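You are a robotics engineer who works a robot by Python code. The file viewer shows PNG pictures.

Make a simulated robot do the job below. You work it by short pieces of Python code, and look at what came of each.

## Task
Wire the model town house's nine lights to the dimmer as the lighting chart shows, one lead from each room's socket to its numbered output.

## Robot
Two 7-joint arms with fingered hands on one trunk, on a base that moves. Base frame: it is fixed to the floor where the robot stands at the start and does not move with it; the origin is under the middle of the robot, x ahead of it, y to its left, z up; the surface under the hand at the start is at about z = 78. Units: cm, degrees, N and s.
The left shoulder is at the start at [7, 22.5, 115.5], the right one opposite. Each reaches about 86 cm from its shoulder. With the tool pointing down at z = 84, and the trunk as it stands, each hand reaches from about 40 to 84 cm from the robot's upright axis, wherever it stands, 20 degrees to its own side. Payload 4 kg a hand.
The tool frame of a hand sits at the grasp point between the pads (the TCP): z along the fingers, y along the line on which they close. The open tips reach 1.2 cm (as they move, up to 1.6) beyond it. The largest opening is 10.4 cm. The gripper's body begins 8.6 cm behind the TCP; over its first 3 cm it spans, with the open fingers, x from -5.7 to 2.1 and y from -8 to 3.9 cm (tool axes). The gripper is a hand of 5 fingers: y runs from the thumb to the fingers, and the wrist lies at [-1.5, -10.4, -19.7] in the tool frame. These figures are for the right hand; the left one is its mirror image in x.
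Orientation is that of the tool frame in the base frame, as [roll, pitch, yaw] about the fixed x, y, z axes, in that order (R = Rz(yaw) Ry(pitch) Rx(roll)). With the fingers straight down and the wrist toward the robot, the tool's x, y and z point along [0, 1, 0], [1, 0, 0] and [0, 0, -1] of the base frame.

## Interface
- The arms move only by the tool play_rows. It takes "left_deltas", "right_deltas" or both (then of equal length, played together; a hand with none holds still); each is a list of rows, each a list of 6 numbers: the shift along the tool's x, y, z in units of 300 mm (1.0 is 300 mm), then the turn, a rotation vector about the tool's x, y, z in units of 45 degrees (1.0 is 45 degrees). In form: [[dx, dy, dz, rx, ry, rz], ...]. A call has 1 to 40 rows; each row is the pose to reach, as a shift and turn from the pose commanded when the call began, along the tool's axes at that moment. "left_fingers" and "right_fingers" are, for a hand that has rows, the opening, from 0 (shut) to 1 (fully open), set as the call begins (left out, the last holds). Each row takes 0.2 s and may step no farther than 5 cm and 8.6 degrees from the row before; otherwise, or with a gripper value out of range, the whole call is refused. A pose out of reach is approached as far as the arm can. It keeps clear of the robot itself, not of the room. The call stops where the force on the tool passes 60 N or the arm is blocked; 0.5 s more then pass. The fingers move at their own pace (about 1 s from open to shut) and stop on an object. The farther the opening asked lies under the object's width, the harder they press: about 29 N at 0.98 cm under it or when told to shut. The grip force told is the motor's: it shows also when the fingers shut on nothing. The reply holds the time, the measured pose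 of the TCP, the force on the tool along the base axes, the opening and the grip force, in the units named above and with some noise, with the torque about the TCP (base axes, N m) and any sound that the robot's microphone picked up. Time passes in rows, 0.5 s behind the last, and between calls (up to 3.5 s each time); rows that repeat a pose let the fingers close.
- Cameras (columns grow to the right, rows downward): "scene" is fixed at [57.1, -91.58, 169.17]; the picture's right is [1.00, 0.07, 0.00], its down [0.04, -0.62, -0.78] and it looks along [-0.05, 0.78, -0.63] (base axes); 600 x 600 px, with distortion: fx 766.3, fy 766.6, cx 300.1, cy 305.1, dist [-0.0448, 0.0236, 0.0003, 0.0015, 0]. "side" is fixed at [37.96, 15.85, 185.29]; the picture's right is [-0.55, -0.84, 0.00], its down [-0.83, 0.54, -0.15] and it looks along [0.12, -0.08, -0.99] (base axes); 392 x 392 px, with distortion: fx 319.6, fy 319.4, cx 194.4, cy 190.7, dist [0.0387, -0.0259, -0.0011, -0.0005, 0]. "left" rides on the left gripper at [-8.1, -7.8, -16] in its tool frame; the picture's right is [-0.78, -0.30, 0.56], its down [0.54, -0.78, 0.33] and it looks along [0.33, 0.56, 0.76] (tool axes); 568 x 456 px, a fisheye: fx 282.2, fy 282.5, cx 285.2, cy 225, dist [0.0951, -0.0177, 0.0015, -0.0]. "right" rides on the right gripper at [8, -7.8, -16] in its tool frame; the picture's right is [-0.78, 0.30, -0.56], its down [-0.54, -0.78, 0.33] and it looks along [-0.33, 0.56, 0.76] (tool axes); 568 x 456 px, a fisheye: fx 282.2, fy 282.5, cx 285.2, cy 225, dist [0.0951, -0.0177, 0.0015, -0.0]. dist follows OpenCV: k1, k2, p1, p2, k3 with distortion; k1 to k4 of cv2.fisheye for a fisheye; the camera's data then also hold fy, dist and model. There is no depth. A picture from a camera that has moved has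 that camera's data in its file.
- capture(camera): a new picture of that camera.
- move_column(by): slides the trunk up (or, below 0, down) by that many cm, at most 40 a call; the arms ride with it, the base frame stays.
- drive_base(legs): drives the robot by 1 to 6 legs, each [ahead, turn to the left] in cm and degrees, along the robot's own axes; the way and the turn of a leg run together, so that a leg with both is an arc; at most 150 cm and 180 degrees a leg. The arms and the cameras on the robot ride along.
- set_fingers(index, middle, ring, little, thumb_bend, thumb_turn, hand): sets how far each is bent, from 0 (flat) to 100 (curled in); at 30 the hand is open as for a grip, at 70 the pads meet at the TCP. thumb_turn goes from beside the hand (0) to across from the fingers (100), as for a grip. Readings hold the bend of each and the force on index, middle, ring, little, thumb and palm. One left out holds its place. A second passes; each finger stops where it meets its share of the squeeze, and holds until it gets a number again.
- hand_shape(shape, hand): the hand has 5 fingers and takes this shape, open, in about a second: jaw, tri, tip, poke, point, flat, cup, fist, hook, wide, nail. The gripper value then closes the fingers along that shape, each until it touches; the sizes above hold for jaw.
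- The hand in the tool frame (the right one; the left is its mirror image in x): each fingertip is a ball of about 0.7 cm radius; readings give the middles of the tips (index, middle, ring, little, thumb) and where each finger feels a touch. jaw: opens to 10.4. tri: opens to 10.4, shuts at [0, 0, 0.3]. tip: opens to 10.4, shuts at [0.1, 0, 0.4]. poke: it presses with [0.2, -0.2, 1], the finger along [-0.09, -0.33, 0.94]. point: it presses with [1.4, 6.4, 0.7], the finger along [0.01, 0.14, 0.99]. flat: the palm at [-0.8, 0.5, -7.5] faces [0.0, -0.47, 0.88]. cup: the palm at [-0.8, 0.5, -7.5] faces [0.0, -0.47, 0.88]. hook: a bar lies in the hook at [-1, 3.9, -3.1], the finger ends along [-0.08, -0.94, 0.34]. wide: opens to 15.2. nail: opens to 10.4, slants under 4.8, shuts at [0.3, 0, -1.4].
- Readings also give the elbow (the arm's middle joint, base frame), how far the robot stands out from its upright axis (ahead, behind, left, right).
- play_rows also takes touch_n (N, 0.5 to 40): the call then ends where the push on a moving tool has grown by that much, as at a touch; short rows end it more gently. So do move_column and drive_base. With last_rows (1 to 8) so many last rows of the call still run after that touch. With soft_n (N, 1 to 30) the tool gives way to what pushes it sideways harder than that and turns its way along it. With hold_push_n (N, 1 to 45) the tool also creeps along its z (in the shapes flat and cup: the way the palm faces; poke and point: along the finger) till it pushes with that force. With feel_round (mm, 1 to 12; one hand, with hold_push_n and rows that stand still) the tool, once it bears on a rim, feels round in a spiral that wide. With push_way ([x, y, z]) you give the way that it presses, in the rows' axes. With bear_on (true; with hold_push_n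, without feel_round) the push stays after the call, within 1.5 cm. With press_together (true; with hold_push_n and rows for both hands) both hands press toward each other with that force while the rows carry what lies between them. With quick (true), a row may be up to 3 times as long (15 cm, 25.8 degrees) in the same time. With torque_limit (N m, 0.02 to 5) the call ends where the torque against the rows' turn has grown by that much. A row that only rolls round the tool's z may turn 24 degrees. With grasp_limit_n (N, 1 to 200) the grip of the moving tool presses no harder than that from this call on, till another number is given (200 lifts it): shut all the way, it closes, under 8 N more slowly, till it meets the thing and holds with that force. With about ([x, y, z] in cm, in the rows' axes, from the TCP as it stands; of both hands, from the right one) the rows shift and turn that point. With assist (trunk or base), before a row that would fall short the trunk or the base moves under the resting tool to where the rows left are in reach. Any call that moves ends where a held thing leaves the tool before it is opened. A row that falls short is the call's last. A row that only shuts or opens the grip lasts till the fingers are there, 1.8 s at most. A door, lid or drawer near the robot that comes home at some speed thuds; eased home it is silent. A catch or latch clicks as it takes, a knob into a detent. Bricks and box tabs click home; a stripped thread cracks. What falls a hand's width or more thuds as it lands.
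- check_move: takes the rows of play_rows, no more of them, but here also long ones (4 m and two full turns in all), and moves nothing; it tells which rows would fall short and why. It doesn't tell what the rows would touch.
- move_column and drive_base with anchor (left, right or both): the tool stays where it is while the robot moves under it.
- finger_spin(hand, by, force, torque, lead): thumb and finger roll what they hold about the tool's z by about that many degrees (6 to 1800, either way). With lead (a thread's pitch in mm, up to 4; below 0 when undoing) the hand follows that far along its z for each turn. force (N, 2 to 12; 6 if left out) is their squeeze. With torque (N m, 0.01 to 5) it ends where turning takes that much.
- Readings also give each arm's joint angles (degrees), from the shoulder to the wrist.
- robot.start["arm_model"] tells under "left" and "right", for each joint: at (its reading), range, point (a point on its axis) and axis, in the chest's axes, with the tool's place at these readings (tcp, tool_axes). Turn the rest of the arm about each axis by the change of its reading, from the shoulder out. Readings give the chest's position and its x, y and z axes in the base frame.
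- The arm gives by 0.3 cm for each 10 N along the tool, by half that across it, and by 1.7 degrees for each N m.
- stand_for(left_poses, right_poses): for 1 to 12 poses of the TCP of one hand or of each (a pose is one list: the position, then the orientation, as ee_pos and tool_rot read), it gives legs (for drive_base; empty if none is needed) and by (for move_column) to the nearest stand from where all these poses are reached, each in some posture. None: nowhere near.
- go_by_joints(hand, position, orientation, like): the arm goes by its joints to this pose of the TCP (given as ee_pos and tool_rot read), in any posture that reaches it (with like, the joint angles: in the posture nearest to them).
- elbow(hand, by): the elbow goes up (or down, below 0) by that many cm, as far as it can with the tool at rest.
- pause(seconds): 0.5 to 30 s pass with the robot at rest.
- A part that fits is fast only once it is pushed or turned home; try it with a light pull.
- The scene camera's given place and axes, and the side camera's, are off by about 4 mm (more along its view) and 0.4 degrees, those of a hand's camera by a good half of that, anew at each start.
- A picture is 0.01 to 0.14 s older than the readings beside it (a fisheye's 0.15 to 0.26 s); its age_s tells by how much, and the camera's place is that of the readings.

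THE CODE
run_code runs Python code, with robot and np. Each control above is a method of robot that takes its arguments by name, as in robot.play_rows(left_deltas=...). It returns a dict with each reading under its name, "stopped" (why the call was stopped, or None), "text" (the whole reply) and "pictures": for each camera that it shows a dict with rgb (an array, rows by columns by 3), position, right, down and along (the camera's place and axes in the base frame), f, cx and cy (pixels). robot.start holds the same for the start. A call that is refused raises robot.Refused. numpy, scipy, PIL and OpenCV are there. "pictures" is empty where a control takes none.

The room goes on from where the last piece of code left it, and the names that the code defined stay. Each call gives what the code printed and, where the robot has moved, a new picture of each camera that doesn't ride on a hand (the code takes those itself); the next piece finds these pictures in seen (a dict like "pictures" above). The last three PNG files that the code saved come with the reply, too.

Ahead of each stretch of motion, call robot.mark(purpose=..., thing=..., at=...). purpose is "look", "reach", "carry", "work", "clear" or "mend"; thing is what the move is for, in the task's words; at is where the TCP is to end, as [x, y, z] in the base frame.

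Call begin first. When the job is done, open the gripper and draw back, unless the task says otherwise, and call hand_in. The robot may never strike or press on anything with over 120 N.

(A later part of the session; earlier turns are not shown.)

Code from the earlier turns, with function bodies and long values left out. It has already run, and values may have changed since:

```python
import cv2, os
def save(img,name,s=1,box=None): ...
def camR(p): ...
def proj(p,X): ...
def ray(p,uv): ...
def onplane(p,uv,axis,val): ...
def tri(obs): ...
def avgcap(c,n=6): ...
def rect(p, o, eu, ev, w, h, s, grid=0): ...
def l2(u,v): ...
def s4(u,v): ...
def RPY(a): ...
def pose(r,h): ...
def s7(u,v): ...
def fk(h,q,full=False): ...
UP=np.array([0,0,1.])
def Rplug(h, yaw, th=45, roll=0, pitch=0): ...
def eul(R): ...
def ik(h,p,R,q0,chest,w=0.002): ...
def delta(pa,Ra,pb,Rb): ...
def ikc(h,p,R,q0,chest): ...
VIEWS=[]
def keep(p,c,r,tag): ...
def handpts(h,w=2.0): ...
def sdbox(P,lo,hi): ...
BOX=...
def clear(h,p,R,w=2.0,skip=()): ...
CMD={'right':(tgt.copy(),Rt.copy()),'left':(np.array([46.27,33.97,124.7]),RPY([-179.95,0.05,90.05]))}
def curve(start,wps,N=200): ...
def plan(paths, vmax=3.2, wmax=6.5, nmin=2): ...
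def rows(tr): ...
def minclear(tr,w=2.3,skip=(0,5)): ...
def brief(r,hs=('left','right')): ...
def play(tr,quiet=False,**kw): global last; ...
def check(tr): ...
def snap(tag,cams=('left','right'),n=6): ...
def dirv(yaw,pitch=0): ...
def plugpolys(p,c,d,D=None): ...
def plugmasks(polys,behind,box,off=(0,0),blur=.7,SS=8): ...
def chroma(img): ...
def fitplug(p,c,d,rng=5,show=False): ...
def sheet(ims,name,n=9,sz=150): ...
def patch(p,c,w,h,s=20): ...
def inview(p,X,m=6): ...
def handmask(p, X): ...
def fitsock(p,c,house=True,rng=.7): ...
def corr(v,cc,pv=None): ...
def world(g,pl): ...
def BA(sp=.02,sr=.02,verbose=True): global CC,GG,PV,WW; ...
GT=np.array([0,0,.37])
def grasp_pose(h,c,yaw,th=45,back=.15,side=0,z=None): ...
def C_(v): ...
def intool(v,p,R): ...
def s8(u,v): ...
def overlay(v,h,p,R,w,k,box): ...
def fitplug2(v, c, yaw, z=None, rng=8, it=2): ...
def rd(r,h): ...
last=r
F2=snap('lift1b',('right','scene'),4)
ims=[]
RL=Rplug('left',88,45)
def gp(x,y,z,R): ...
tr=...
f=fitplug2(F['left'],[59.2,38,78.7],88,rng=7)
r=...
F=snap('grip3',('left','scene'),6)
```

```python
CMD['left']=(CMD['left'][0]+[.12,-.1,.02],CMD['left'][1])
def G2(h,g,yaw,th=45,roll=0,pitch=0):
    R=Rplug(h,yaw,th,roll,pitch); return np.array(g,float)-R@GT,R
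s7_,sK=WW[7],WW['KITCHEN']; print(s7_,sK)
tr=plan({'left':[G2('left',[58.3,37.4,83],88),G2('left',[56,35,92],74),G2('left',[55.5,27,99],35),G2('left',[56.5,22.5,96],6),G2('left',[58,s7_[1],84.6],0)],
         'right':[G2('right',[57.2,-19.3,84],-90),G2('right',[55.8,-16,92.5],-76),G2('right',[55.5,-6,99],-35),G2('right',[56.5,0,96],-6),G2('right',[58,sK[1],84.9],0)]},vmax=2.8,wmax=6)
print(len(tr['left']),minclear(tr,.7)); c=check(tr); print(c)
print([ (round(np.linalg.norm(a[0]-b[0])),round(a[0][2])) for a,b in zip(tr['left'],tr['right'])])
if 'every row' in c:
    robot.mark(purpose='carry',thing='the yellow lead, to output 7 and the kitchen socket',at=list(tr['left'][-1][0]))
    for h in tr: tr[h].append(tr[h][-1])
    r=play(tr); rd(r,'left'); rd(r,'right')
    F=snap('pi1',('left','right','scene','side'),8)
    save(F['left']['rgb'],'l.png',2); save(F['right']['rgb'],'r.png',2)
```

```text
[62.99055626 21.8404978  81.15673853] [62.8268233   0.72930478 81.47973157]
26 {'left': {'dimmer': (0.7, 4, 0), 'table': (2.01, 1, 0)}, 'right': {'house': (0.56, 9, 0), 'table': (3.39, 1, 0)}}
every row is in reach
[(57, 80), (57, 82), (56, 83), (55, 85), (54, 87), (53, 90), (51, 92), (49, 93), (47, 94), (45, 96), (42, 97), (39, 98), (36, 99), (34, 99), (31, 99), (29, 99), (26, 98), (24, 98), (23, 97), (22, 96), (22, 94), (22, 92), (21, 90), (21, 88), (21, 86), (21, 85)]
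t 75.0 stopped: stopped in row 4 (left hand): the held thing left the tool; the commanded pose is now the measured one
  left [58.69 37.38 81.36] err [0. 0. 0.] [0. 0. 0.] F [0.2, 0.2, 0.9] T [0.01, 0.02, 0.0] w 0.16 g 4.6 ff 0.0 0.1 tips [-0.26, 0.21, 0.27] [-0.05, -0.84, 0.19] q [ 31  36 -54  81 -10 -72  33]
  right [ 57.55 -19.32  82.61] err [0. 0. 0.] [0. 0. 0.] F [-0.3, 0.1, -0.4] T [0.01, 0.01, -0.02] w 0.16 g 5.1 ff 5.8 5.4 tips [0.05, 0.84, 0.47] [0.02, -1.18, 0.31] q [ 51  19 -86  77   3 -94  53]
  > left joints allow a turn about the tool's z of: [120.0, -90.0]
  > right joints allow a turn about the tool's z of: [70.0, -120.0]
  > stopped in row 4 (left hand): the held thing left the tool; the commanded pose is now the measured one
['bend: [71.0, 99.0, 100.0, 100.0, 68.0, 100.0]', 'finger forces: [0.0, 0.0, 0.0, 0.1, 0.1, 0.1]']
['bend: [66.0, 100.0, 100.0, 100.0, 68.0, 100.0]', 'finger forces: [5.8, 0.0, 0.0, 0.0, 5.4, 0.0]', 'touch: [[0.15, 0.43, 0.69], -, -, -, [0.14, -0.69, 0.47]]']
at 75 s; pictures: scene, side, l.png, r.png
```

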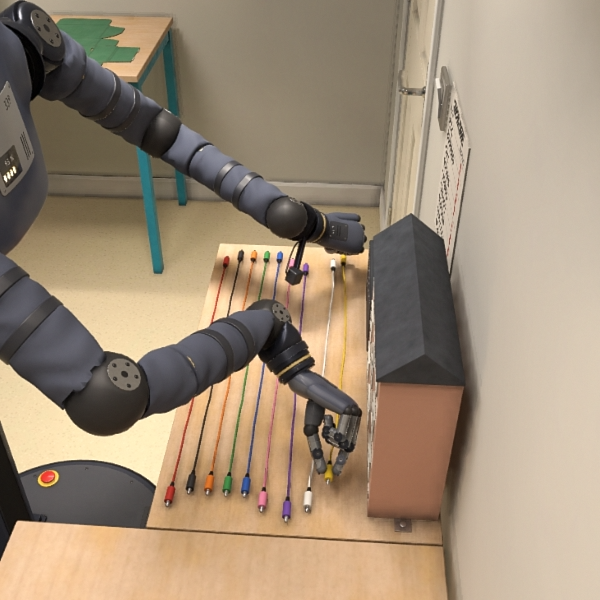

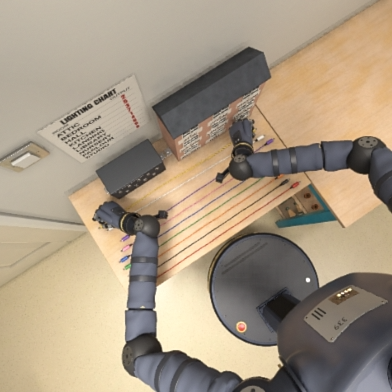

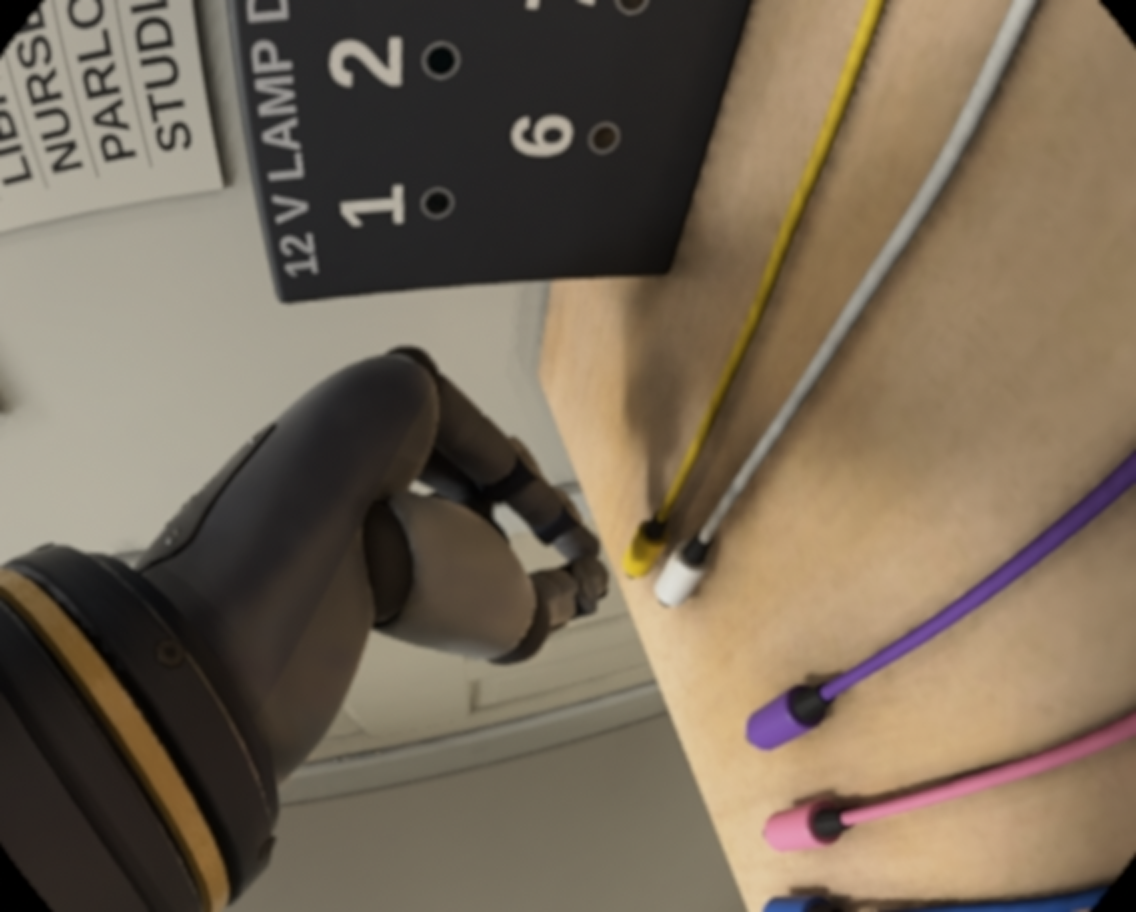

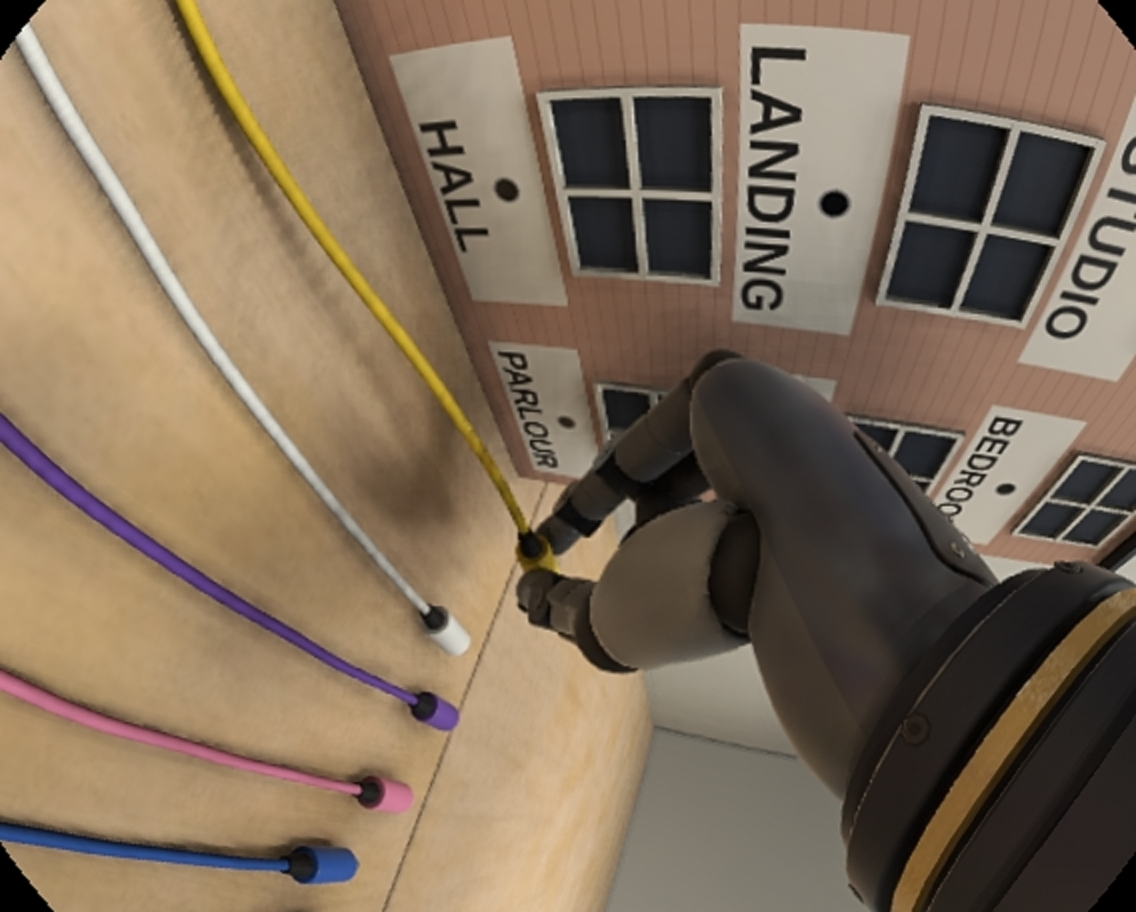

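```python
Fs=[v for v in VIEWS if v['cam']=='right' and v['tag'] in('grip2','lift1b','pi1')][-3:]
save(np.hstack([v['rgb'][245:320,235:305] for v in Fs]),'r.png',7)
save(np.hstack([F['scene']['rgb'][425:505,295:375],F['scene']['rgb'][225:305,300:380]]),'s.png',8)
```

```text
at 75 s; pictures: r.png, s.png
```

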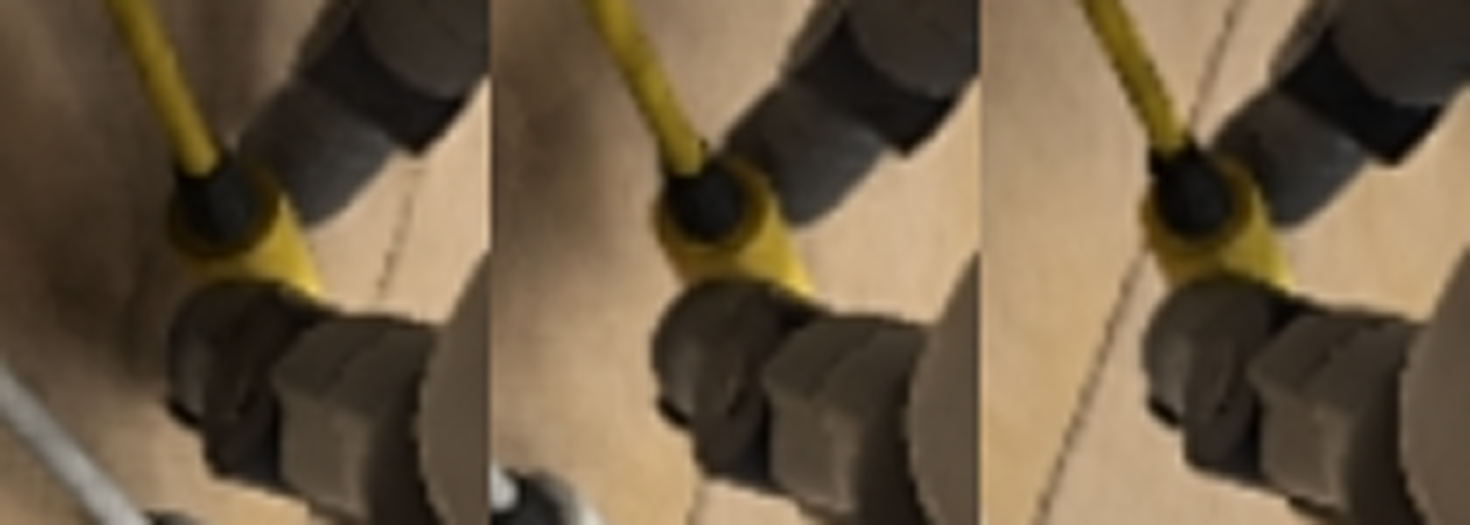

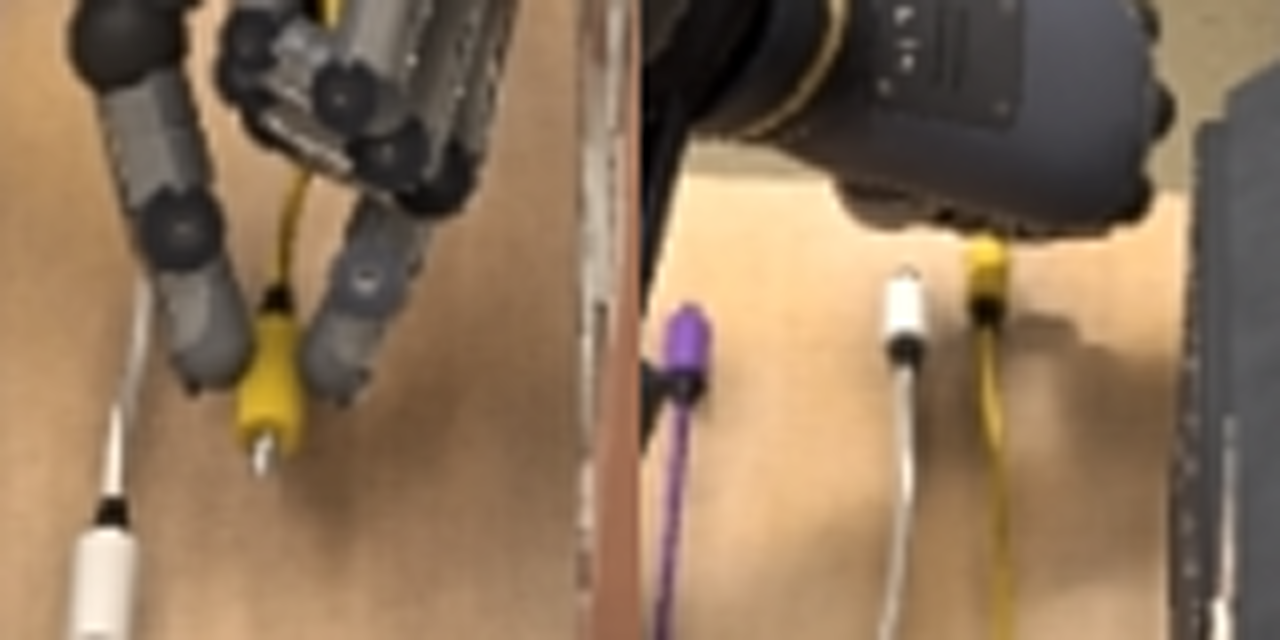

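```python
robot.mark(purpose='mend',thing='the yellow lead, dimmer end',at=[58.4,38.8,80.8])
r=robot.hand_shape(shape='nail',hand='left'); last=r; brief(r,['left'])
r=play({'left':[(np.array([58.55,38.0,81.3]),RL),(np.array([58.4,38.6,81.2]),RL)]+[(np.array([58.4,38.9,81.1]),RL)]*4},left_fingers=0.2); rd(r,'left'); print(r['left_fingertips']); brief(r,['right']); rd(r,'right')
F=snap('nail1',('left','scene','side'),8)
save(F['left']['rgb'],'l.png',5,(170,160,400,380)); save(F['scene']['rgb'],'s.png',10,(300,210,390,300))
```

```text
t 75.9 stopped: None
  left [58.67 37.26 81.45] err [-0.02 -0.12  0.09] [0. 0. 0.] F [0.4, -0.2, 0.2] T [0.0, 0.04, -0.01] w 9.47 g 0.0 ff 0.0 0.0 tips [-0.04, 5.08, 0.38] [-0.01, -5.62, 0.25] q [ 31  36 -54  81 -10 -72  33]
t 77.8 stopped: None
  left [58.5  38.93 81.29] err [0.1  0.03 0.19] [-0.1  0.1  0.2] F [0.5, -0.2, 1.2] T [0.01, 0.06, 0.03] w 2.51 g 3.2 ff 0.0 0.0 tips [-0.2, 1.81, -1.46] [-0.24, -2.14, -1.5] q [ 30  38 -54  81 -10 -70  33]
  > left joints allow a turn about the tool's z of: [120.0, -90.0]
['mean force: [0.08, 0.11, 0.03]', 'bend: [72.0, 93.0, 95.0, 96.0, 50.0, 100.0]', 'finger forces: [0.0, 0.0, 0.0, 0.0, 0.0, 0.0]']
[[-0.2, 1.81, -1.46], [0.95, -0.43, -4.71], [2.51, -0.72, -5.47], [3.64, -0.86, -6.25], [-0.24, -2.14, -1.5]]
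t 77.8 stopped: None
  right [ 57.51 -19.35  82.61] err [-0.04 -0.03  0.  ] [ 0.  -0.  -0.1] F [-0.3, 0.3, -0.2] T [0.05, -0.02, 0.01] w 0.16 g 4.7 ff 5.7 5.4 tips [0.05, 0.84, 0.47] [0.02, -1.18, 0.31] q [ 51  19 -86  77   3 -94  53]
  > left joints allow a turn about the tool's z of: [120.0, -90.0]
['mean force: [-0.08, -0.17, 0.27]', 'bend: [66.0, 100.0, 100.0, 100.0, 68.0, 100.0]', 'finger forces: [5.7, 0.1, 0.1, 0.1, 5.4, 0.0]', 'touch: [[0.19, 0.5, 0.65], -, -, -, [0.12, -0.76, 0.5]]']
at 78 s; pictures: scene, side, l.png, s.png
```

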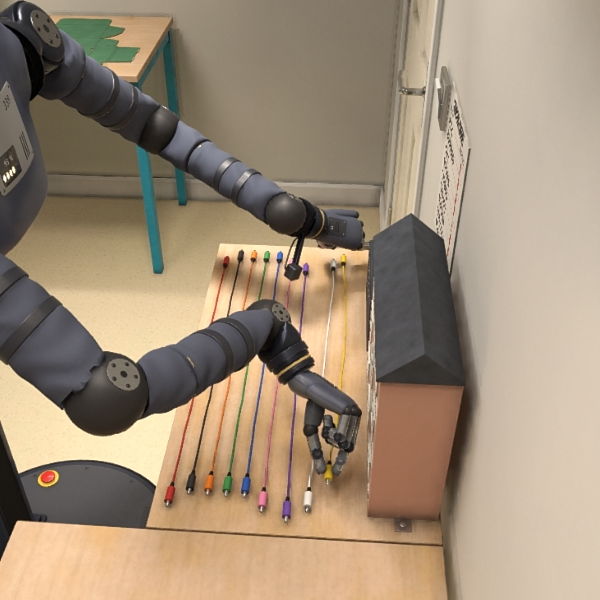

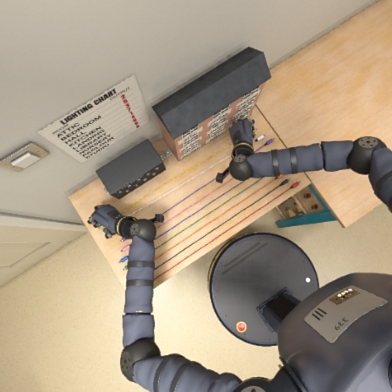

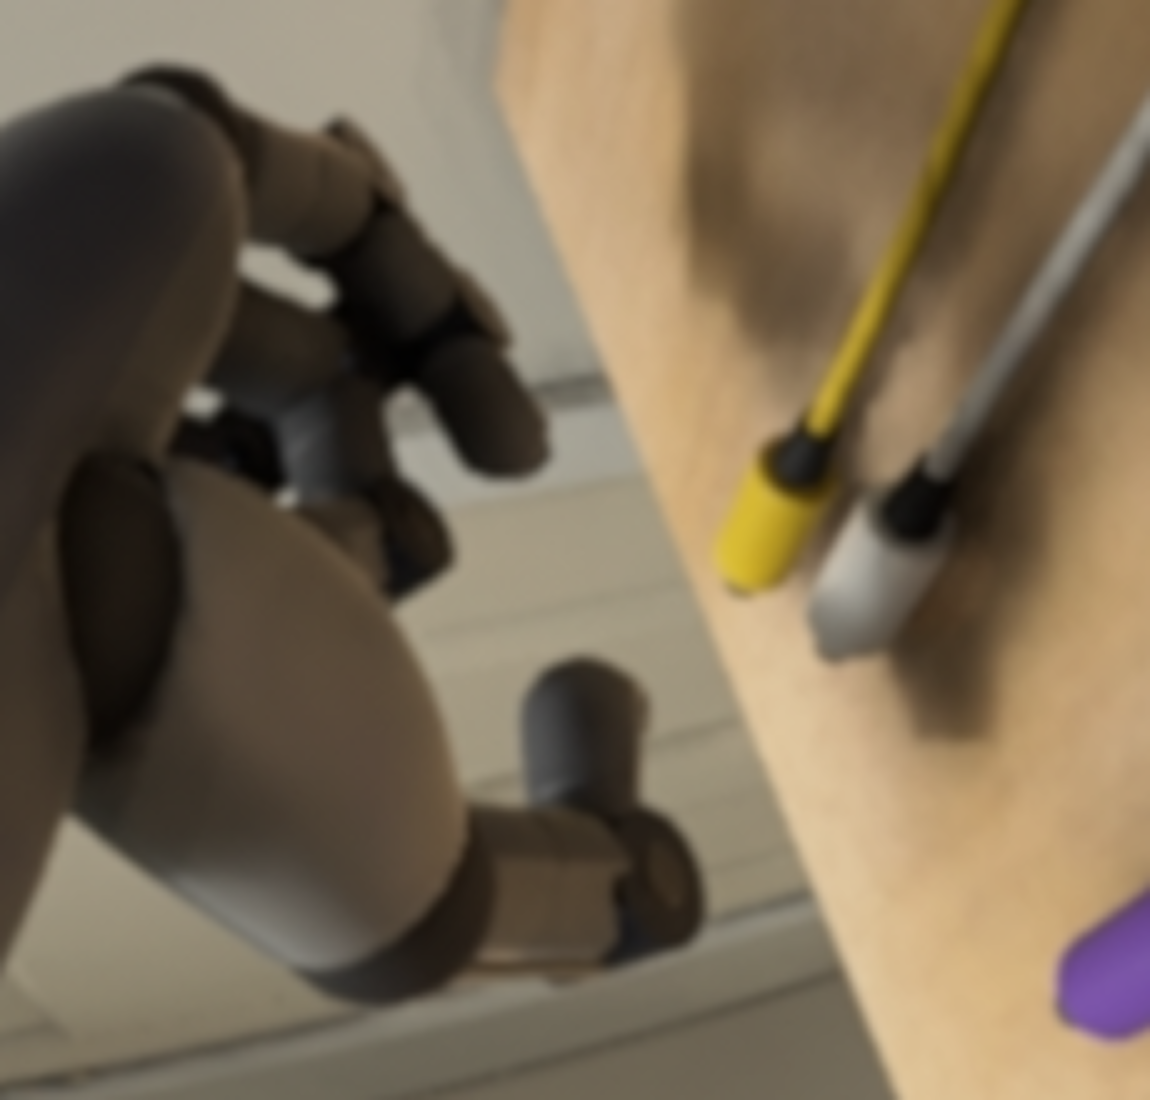

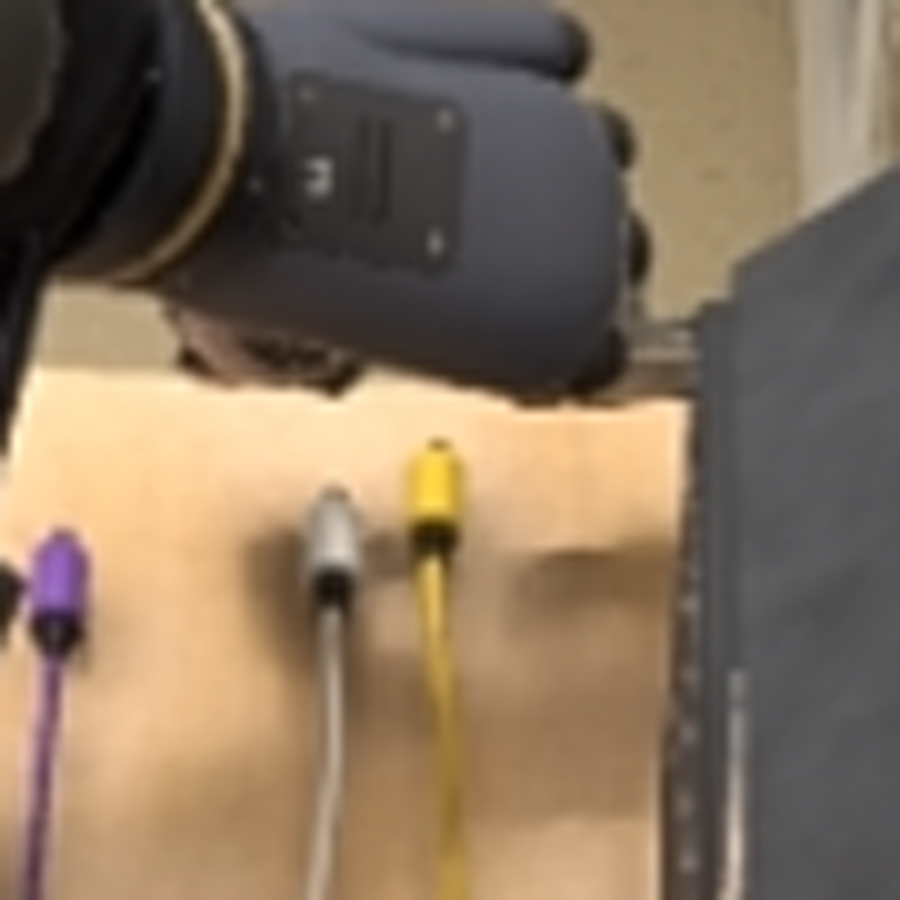

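```python
import itertools
def camcube(v,hs=(1.15,1.15,1.15),back=1.35):
    Rc=camR(v).T; c=v['position']-Rc[:,2]*back
    return np.array([c+Rc@(np.array(s)*hs) for s in itertools.product((-1,1),repeat=3)])
def drawcube(vf,vh,k=12,half=22,**kw):
    q=C_(vf); P=camcube(C_(vh),**kw); uv=proj(q,P); c=uv.mean(0).astype(int); lo=np.maximum(c-half,0)
    im=cv2.resize(np.pad(vf['rgb'],((0,50),(0,50),(0,0)))[lo[1]:lo[1]+2*half,lo[0]:lo[0]+2*half],None,fx=k,fy=k,interpolation=cv2.INTER_CUBIC); uv=np.round((uv-lo+.5)*k-.5).astype(int)
    for i in range(8):
        for j in range(i):
            if bin(i^j).count('1')==1: cv2.line(im,tuple(uv[i]),tuple(uv[j]),(0,255,0),1)
    return im
V={(v['cam'],v['tag']):v for v in VIEWS}
ims=[drawcube(V[a,t],V[b,t],9) for a,b,t in [('scene','left','start'),('scene','left','pre1'),('scene','left','nail1'),('side','left','up'),('side','right','up'),('side','right','pre1')]]
save(np.vstack([np.hstack(ims[:3]),np.hstack(ims[3:])]),'a.png')
f=fitplug2(F['left'],[58.4,37.8,78.7],90,rng=6); print(f[:3]); f=fitplug2(F['scene'],[58.4,37.8,78.7],90,rng=4); print(f[:3])
f=fitplug2(F['left'],[56.2,36,78.7],90,rng=6); print(f[:3])
```

```text
(array([58.20194951, 37.77749812, 78.7       ]), 88, np.float64(0.11088067715362682))
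(array([58.24029805, 38.12764944, 78.7       ]), 90, np.float64(0.16139109475860877))
(array([56.25232488, 36.00382522, 78.7       ]), 88, np.float64(0.2704304055526043))
at 78 s; pictures: a.png
```

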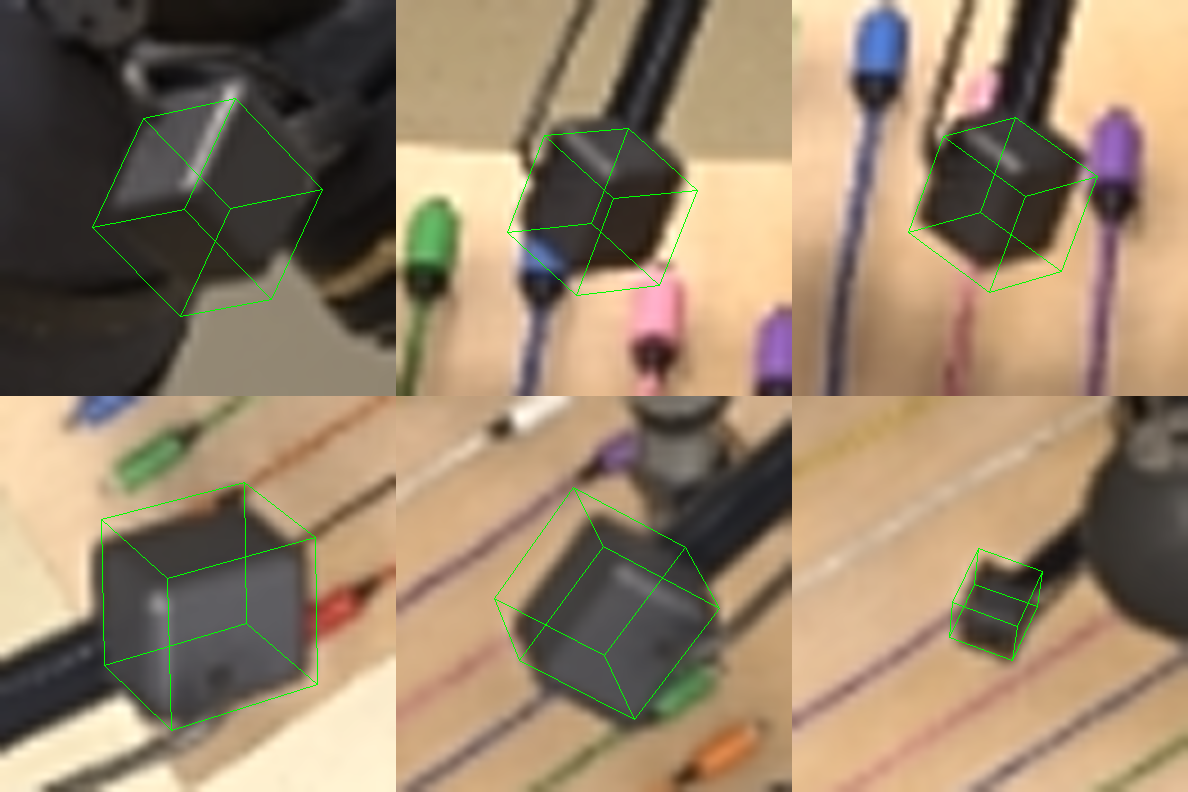

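```python
def handpts(h,w=2.0):
    k=w/2
    H=[(0.05,.62+k,.42,.68),(0.2,1.8+k*.8,-1.1,.72),(0.4,2.9+k*.5,-3.2,.8),(0.7,2.95+k*.25,-5.5,.82),(1.0,2.9,-8.0,.9),
       (0,-.75-k,.3,.75),(0,-1.85-k*.8,-1.8,.85),(.1,-3.2-k*.4,-5,1.05),(.2,-3.2,-7.5,1.55),
       (-1.1,3.2,-2.9,.8),(-2.8,2.4,-3.4,.8),(-4.3,1.4,-4.4,.8),(-4,-.6,-4.4,.72),(-2.6,-.1,-3.7,.72),(-1,.3,-3.1,.72),
       (-4.7,2.0,-8.4,1.0),(-2.8,2.85,-8.4,1.0),(-.9,3.1,-8.3,1.0),(.6,.8,-9.5,1.3),(-4.2,0,-10,1.4),(.1,-1.5,-11,1.6),(-3.6,-2.3,-11.5,1.6),
       (-1.5,-4.8,-12.3,3.7),(-1.5,-7.5,-15.8,3.9),(-1.5,-10.4,-19.7,5.0),(8.4,-8.6,-17.05,1.6),(4.5,-8,-16.5,1.0)]
    H=np.array(H)
    if h=='left': H[:,0]*=-1
    return H
ZT=78.0; BOX['table']=([32,-100,70],[75,43.4,ZT]); TH=58
robot.mark(purpose='mend',thing='the yellow lead, dimmer end',at=[59.5,37.6,78.95])
r=robot.hand_shape(shape='tip',hand='left'); last=r
CMD['left']=(np.array([58.47,38.9,81.24]),CMD['left'][1])
RL=Rplug('left',87,TH)
tr=plan({'left':[gp(58.4,38.5,82,Rplug('left',87,52)),gp(58.45,38.05,81.0,RL)]},vmax=.5,wmax=3); tr['left']+=[tr['left'][-1]]
print(minclear(tr,2.1)); r=play(tr,left_fingers=0.2)
tr=plan({'left':[gp(58.55,38.0,79.8,RL),gp(58.85,38.0,79.32,RL),gp(59.45,38.0,79.2,RL)]},vmax=.45)
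tr['left']+=[gp(59.5,38.0,z,RL) for z in (79.08,78.98,78.9,78.82,78.74,78.66,78.58)]
print(minclear(tr,2.1)); r=play(tr,touch_n=2.5); rd(r,'left')
F=snap('down2',('left','scene'),6)
save(F['left']['rgb'],'l.png',6,(220,200,370,350)); save(F['scene']['rgb'],'s.png',7,(260,210,390,330))
```

```text
{'left': {'dimmer': (1.26, 4, 5), 'table': (2.69, 1, 5)}}
t 80.7 stopped: None
  left [58.45 37.67 81.01] err [ 0.02 -0.07  0.01] [ 0.1 -0.2 -0.1] F [-0.7, -0.5, 0.1] T [-0.05, 0.04, 0.03] w 2.26 g 0.0 ff 0.1 0.1 tips [0.0, 1.57, 0.37] [0.04, -1.97, 0.17] q [ 31  32 -59  76 -23 -76  34]
  > left joints allow a turn about the tool's z of: [110.0, -70.0]
{'left': {'dimmer': (0.32, 4, 7), 'table': (0.27, 1, 13)}}
t 82.5 stopped: stopped in row 7 (left hand): the force on the tool changed by as much as was asked; the commanded pose now lies on the row's line, as far along as the tool got
  left [58.73 37.61 79.35] err [0. 0. 0.] [0. 0. 0.] F [1.1, 0.4, 3.9] T [0.02, 0.06, -0.05] w 2.16 g 0.1 ff 0.1 3.2 tips [0.0, 1.65, 0.39] [0.09, -1.68, 0.33] q [ 31  30 -59  71 -24 -74  35]
  > left joints allow a turn about the tool's z of: [110.0, -60.0]
  > stopped in row 7 (left hand): the force on the tool changed by as much as was asked; the commanded pose now lies on the row's line, as far along as the tool got
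['bend: [62.0, 93.0, 95.0, 96.0, 62.0, 100.0]', 'finger forces: [0.1, 0.1, 0.0, 0.1, 3.2, 0.0]', 'touch: [-, -, -, -, [-0.46, -2.2, 0.02]]']
at 83 s; pictures: scene, side, l.png, s.png
```

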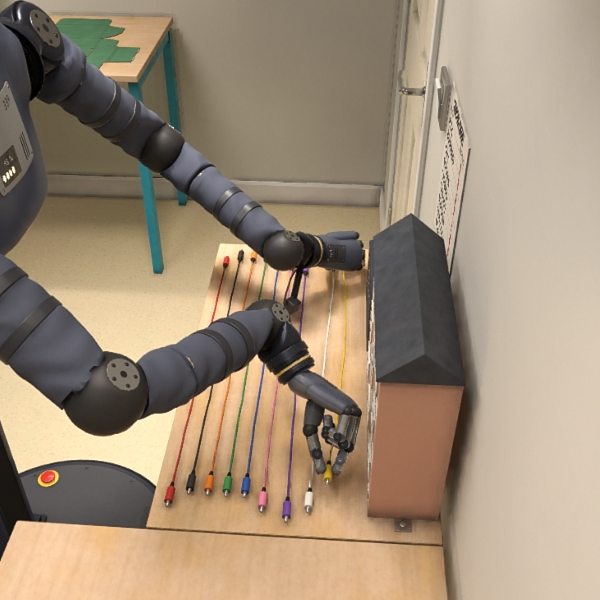

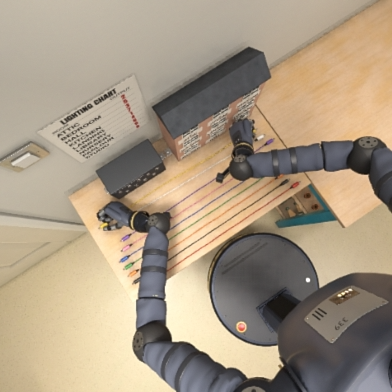

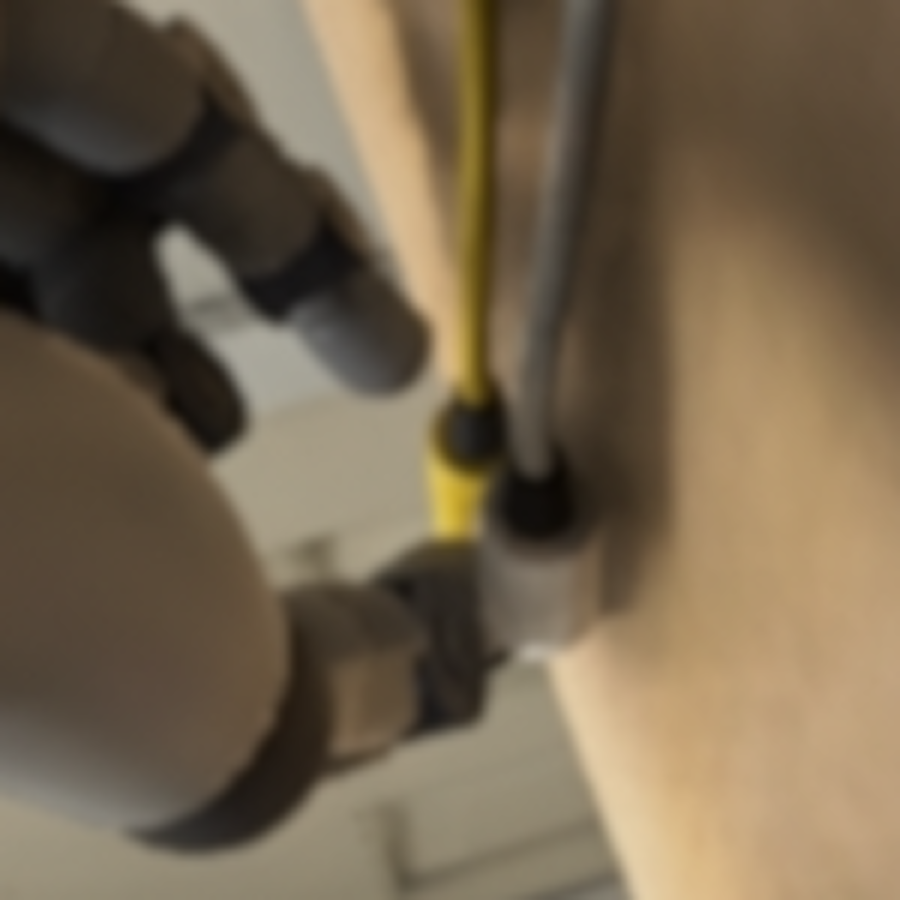

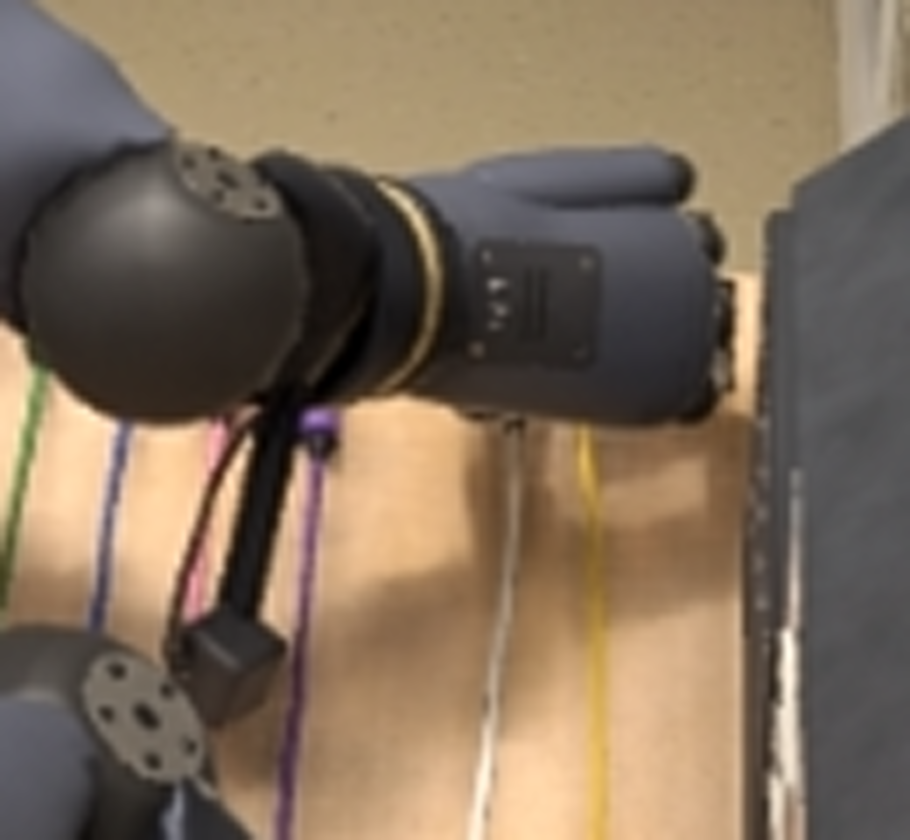

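```python
CMD['left']=(np.array([58.76,37.66,79.35]),RL)
r=play({'left':[gp(58.9,38.05,79.46,RL),gp(59.15,38.05,79.42,RL),gp(59.4,38.05,79.32,RL),gp(59.6,38.05,79.2,RL)]},quiet=True); print(r['left_wrist_force'],r['left_finger forces'])
tr={'left':[gp(59.62,38.05,z,RL) for z in (79.08,78.98,78.9,78.82,78.74,78.66,78.58)]}
r=play(tr,touch_n=2.5); rd(r,'left')
F=snap('down2',('left','scene'),6)
save(F['left']['rgb'],'l.png',6,(220,200,370,350))
```

```text
[2.2, 1.2, 4.3] [0.0, 0.0, 0.0, 0.0, 4.4, 0.0]
t 85.5 stopped: stopped in row 5 (left hand): the force on the tool changed by as much as was asked; the commanded pose now lies on the row's line, as far along as the tool got
  left [59.58 37.67 78.9 ] err [0. 0. 0.] [0. 0. 0.] F [0.0, -0.6, 1.0] T [0.0, 0.04, 0.0] w 2.2 g 0.0 ff 0.0 1.5 tips [0.0, 1.65, 0.39] [-0.02, -1.87, 0.28] q [ 32  29 -59  68 -24 -72  35]
  > left joints allow a turn about the tool's z of: [100.0, -60.0]
  > stopped in row 5 (left hand): the force on the tool changed by as much as was asked; the commanded pose now lies on the row's line, as far along as the tool got
['bend: [62.0, 93.0, 95.0, 96.0, 62.0, 100.0]', 'finger forces: [0.0, 0.0, 0.0, 0.0, 1.5, 0.0]', 'touch: [-, -, -, -, [-0.3, -2.01, 1.19]]']
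at 86 s; pictures: scene, side, l.png
```

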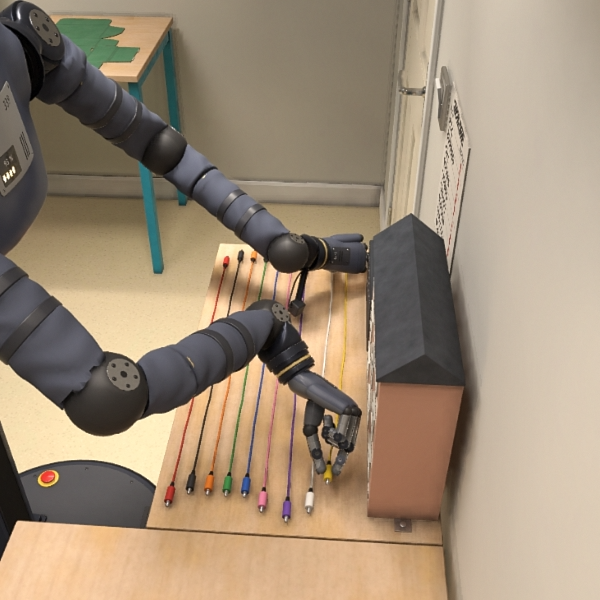

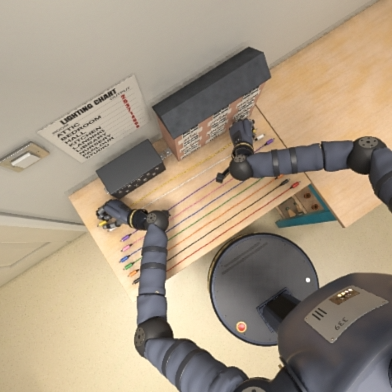

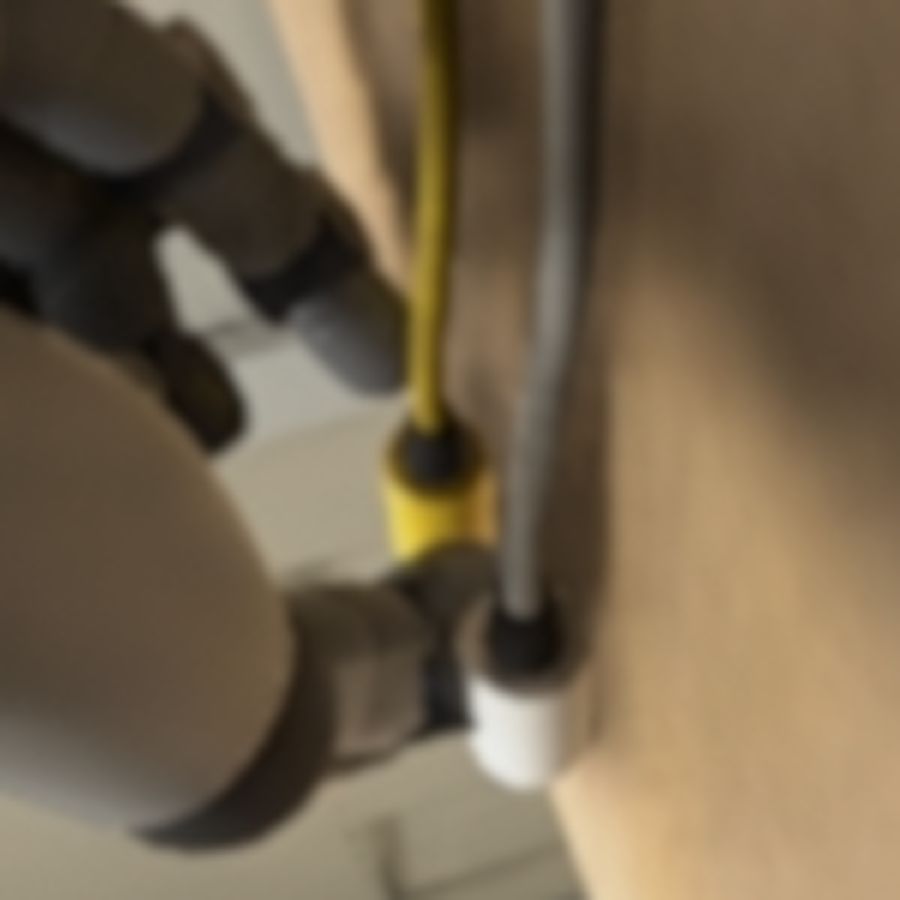

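```python
q=C_(F['left']); p_,R_l=pose(last,'left'); qt=intool(q,p_,R_l)
uv=((438+.5)/6-.5+220,(468+.5)/6-.5+200); dd=R_l.T@dirv(87); uu=R_l.T@UP
for yl in (-.6,-.4,-.2):
    X=onplane(qt,uv,1,yl); print(yl,'rear face: axial',round((X-GT)@dd,2),'up',round((X-GT)@uu,2))
sd=avgcap('side',8); save(sd['rgb'],'t.png',14,(85,195,135,245))
CMD['left']=(np.array([59.6,37.7,78.89]),RL)
pz=np.array([59.55,37.7,78.99])
r=play({'left':[(pz,RL)]},quiet=True); print(r['left_finger forces'])
r=play({'left':[(pz,RL)]*6},left_fingers=0,grasp_limit_n=5); rd(r,'left')
F=snap('grip4',('left',),6)
save(F['left']['rgb'],'l.png',6,(220,200,370,350))
```

```text
-0.6 rear face: axial -1.04 up -0.11
-0.4 rear face: axial -0.57 up -0.16
-0.2 rear face: axial -0.1 up -0.2
[0.0, 0.0, 0.0, 0.1, 0.6, 0.1]
t 88.2 stopped: None
  left [59.5  37.69 79.03] err [-0.05 -0.01  0.04] [ 0. -0. -0.] F [0.0, 0.0, -0.1] T [-0.03, 0.02, 0.03] w 0.48 g 5.0 ff 6.0 6.1 tips [-0.13, 1.15, 0.45] [0.03, -1.04, 0.32] q [ 32  29 -59  69 -24 -72  35]
  > left joints allow a turn about the tool's z of: [100.0, -60.0]
['mean force: [-0.11, 0.03, 0.37]', 'bend: [66.0, 99.0, 100.0, 100.0, 69.0, 100.0]', 'finger forces: [6.0, 0.0, 0.0, 0.1, 6.1, 0.0]', 'touch: [[-0.13, 0.6, 0.5], -, -, -, [-0.01, -0.47, 0.36]]']
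at 88 s; pictures: scene, side, t.png, l.png
```

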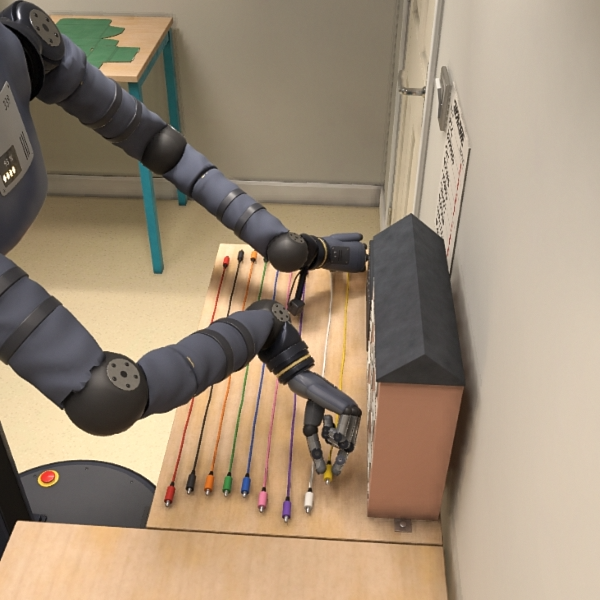

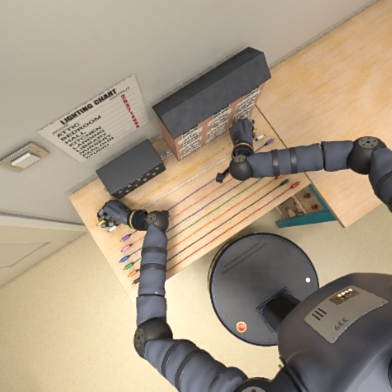

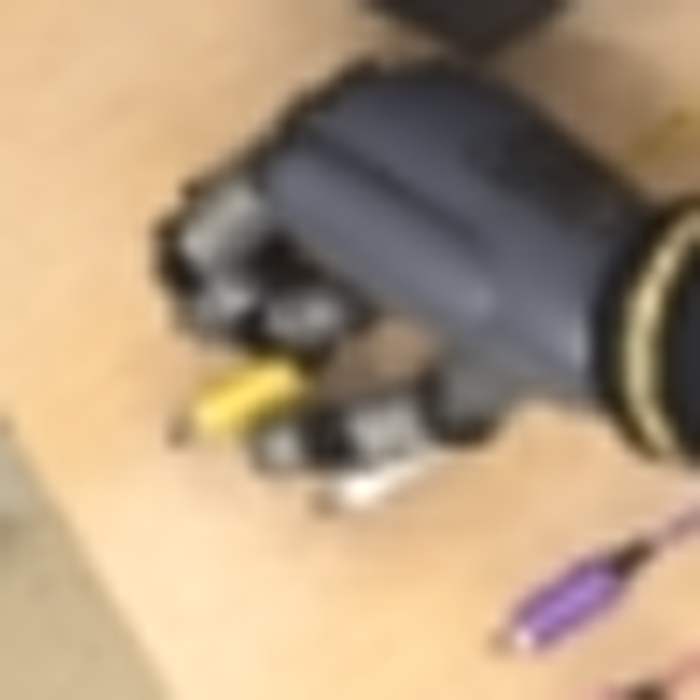

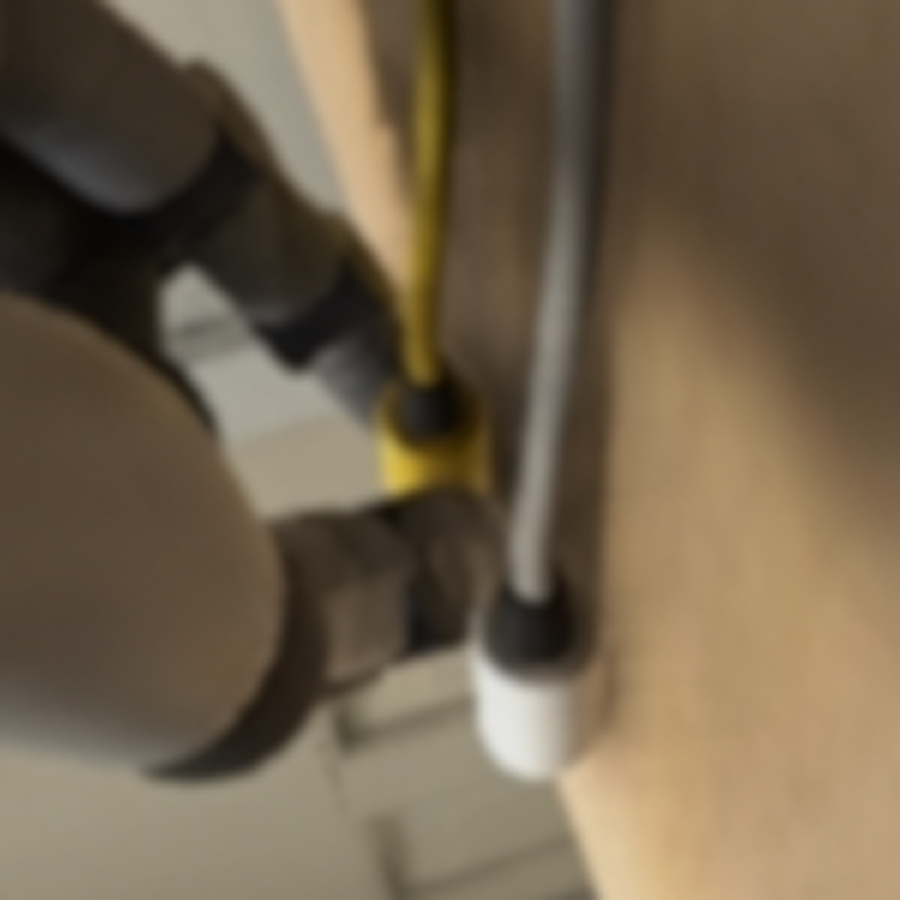

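```python
robot.mark(purpose='mend',thing='the yellow lead, house end',at=[57.95,-19.8,79])
CMD['right']=(np.array([57.53,-19.34,82.61]),CMD['right'][1])
R45=Rplug('right',-91.5,45); RR=Rplug('right',-91.5,TH)
tr=plan({'right':[gp(57.9,-19.9,80.2,R45),gp(57.95,-20.0,79.3,R45)]},vmax=1.0)
r=play(tr)
tr={'right':[gp(57.95,-20.0,79.3,R45)]*2+[gp(57.95,-20.05,z,Rplug('right',-91.5,t)) for z,t in((79.3,48),(79.28,52),(79.25,56),(79.22,58),(79.22,58))]}
r=play(tr,right_fingers=0.2)
F=snap('regrip',('right','scene'),6)
f=fitplug2(F['scene'],[57.9,-20.3,78.7],-91,rng=4); print(f[:3])
save(F['right']['rgb'],'r.png',6,(210,200,360,340)); save(F['scene']['rgb'],'s.png',8,(270,420,390,530))
```

```text
t 89.5 stopped: None
  right [ 57.97 -19.87  79.43] err [ 0.01 -0.13  0.13] [0.  0.1 0. ] F [0.5, -0.5, -0.4] T [0.0, -0.01, -0.02] w 0.19 g 5.1 ff 5.4 5.3 tips [0.05, 0.84, 0.47] [0.04, -1.23, 0.35] q [ 49  17 -86  70   1 -89  55]
  > right joints allow a turn about the tool's z of: [50.0, -110.0]
t 91.9 stopped: None
  right [ 57.85 -19.97  79.26] err [-0.11 -0.23  0.04] [-0.4 -0.1 -0. ] F [-0.2, -0.2, -0.3] T [0.02, 0.01, 0.0] w 2.0 g 0.1 ff 0.0 0.0 tips [-0.05, 1.74, 0.31] [0.02, -1.74, 0.28] q [ 49   9 -91  58  -4 -93  52]
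  > right joints allow a turn about the tool's z of: [40.0, -100.0]
(array([ 57.91243528, -20.47109427,  78.7       ]), -91, np.float64(0.1313863320161437))
at 92 s; pictures: scene, side, r.png, s.png
```

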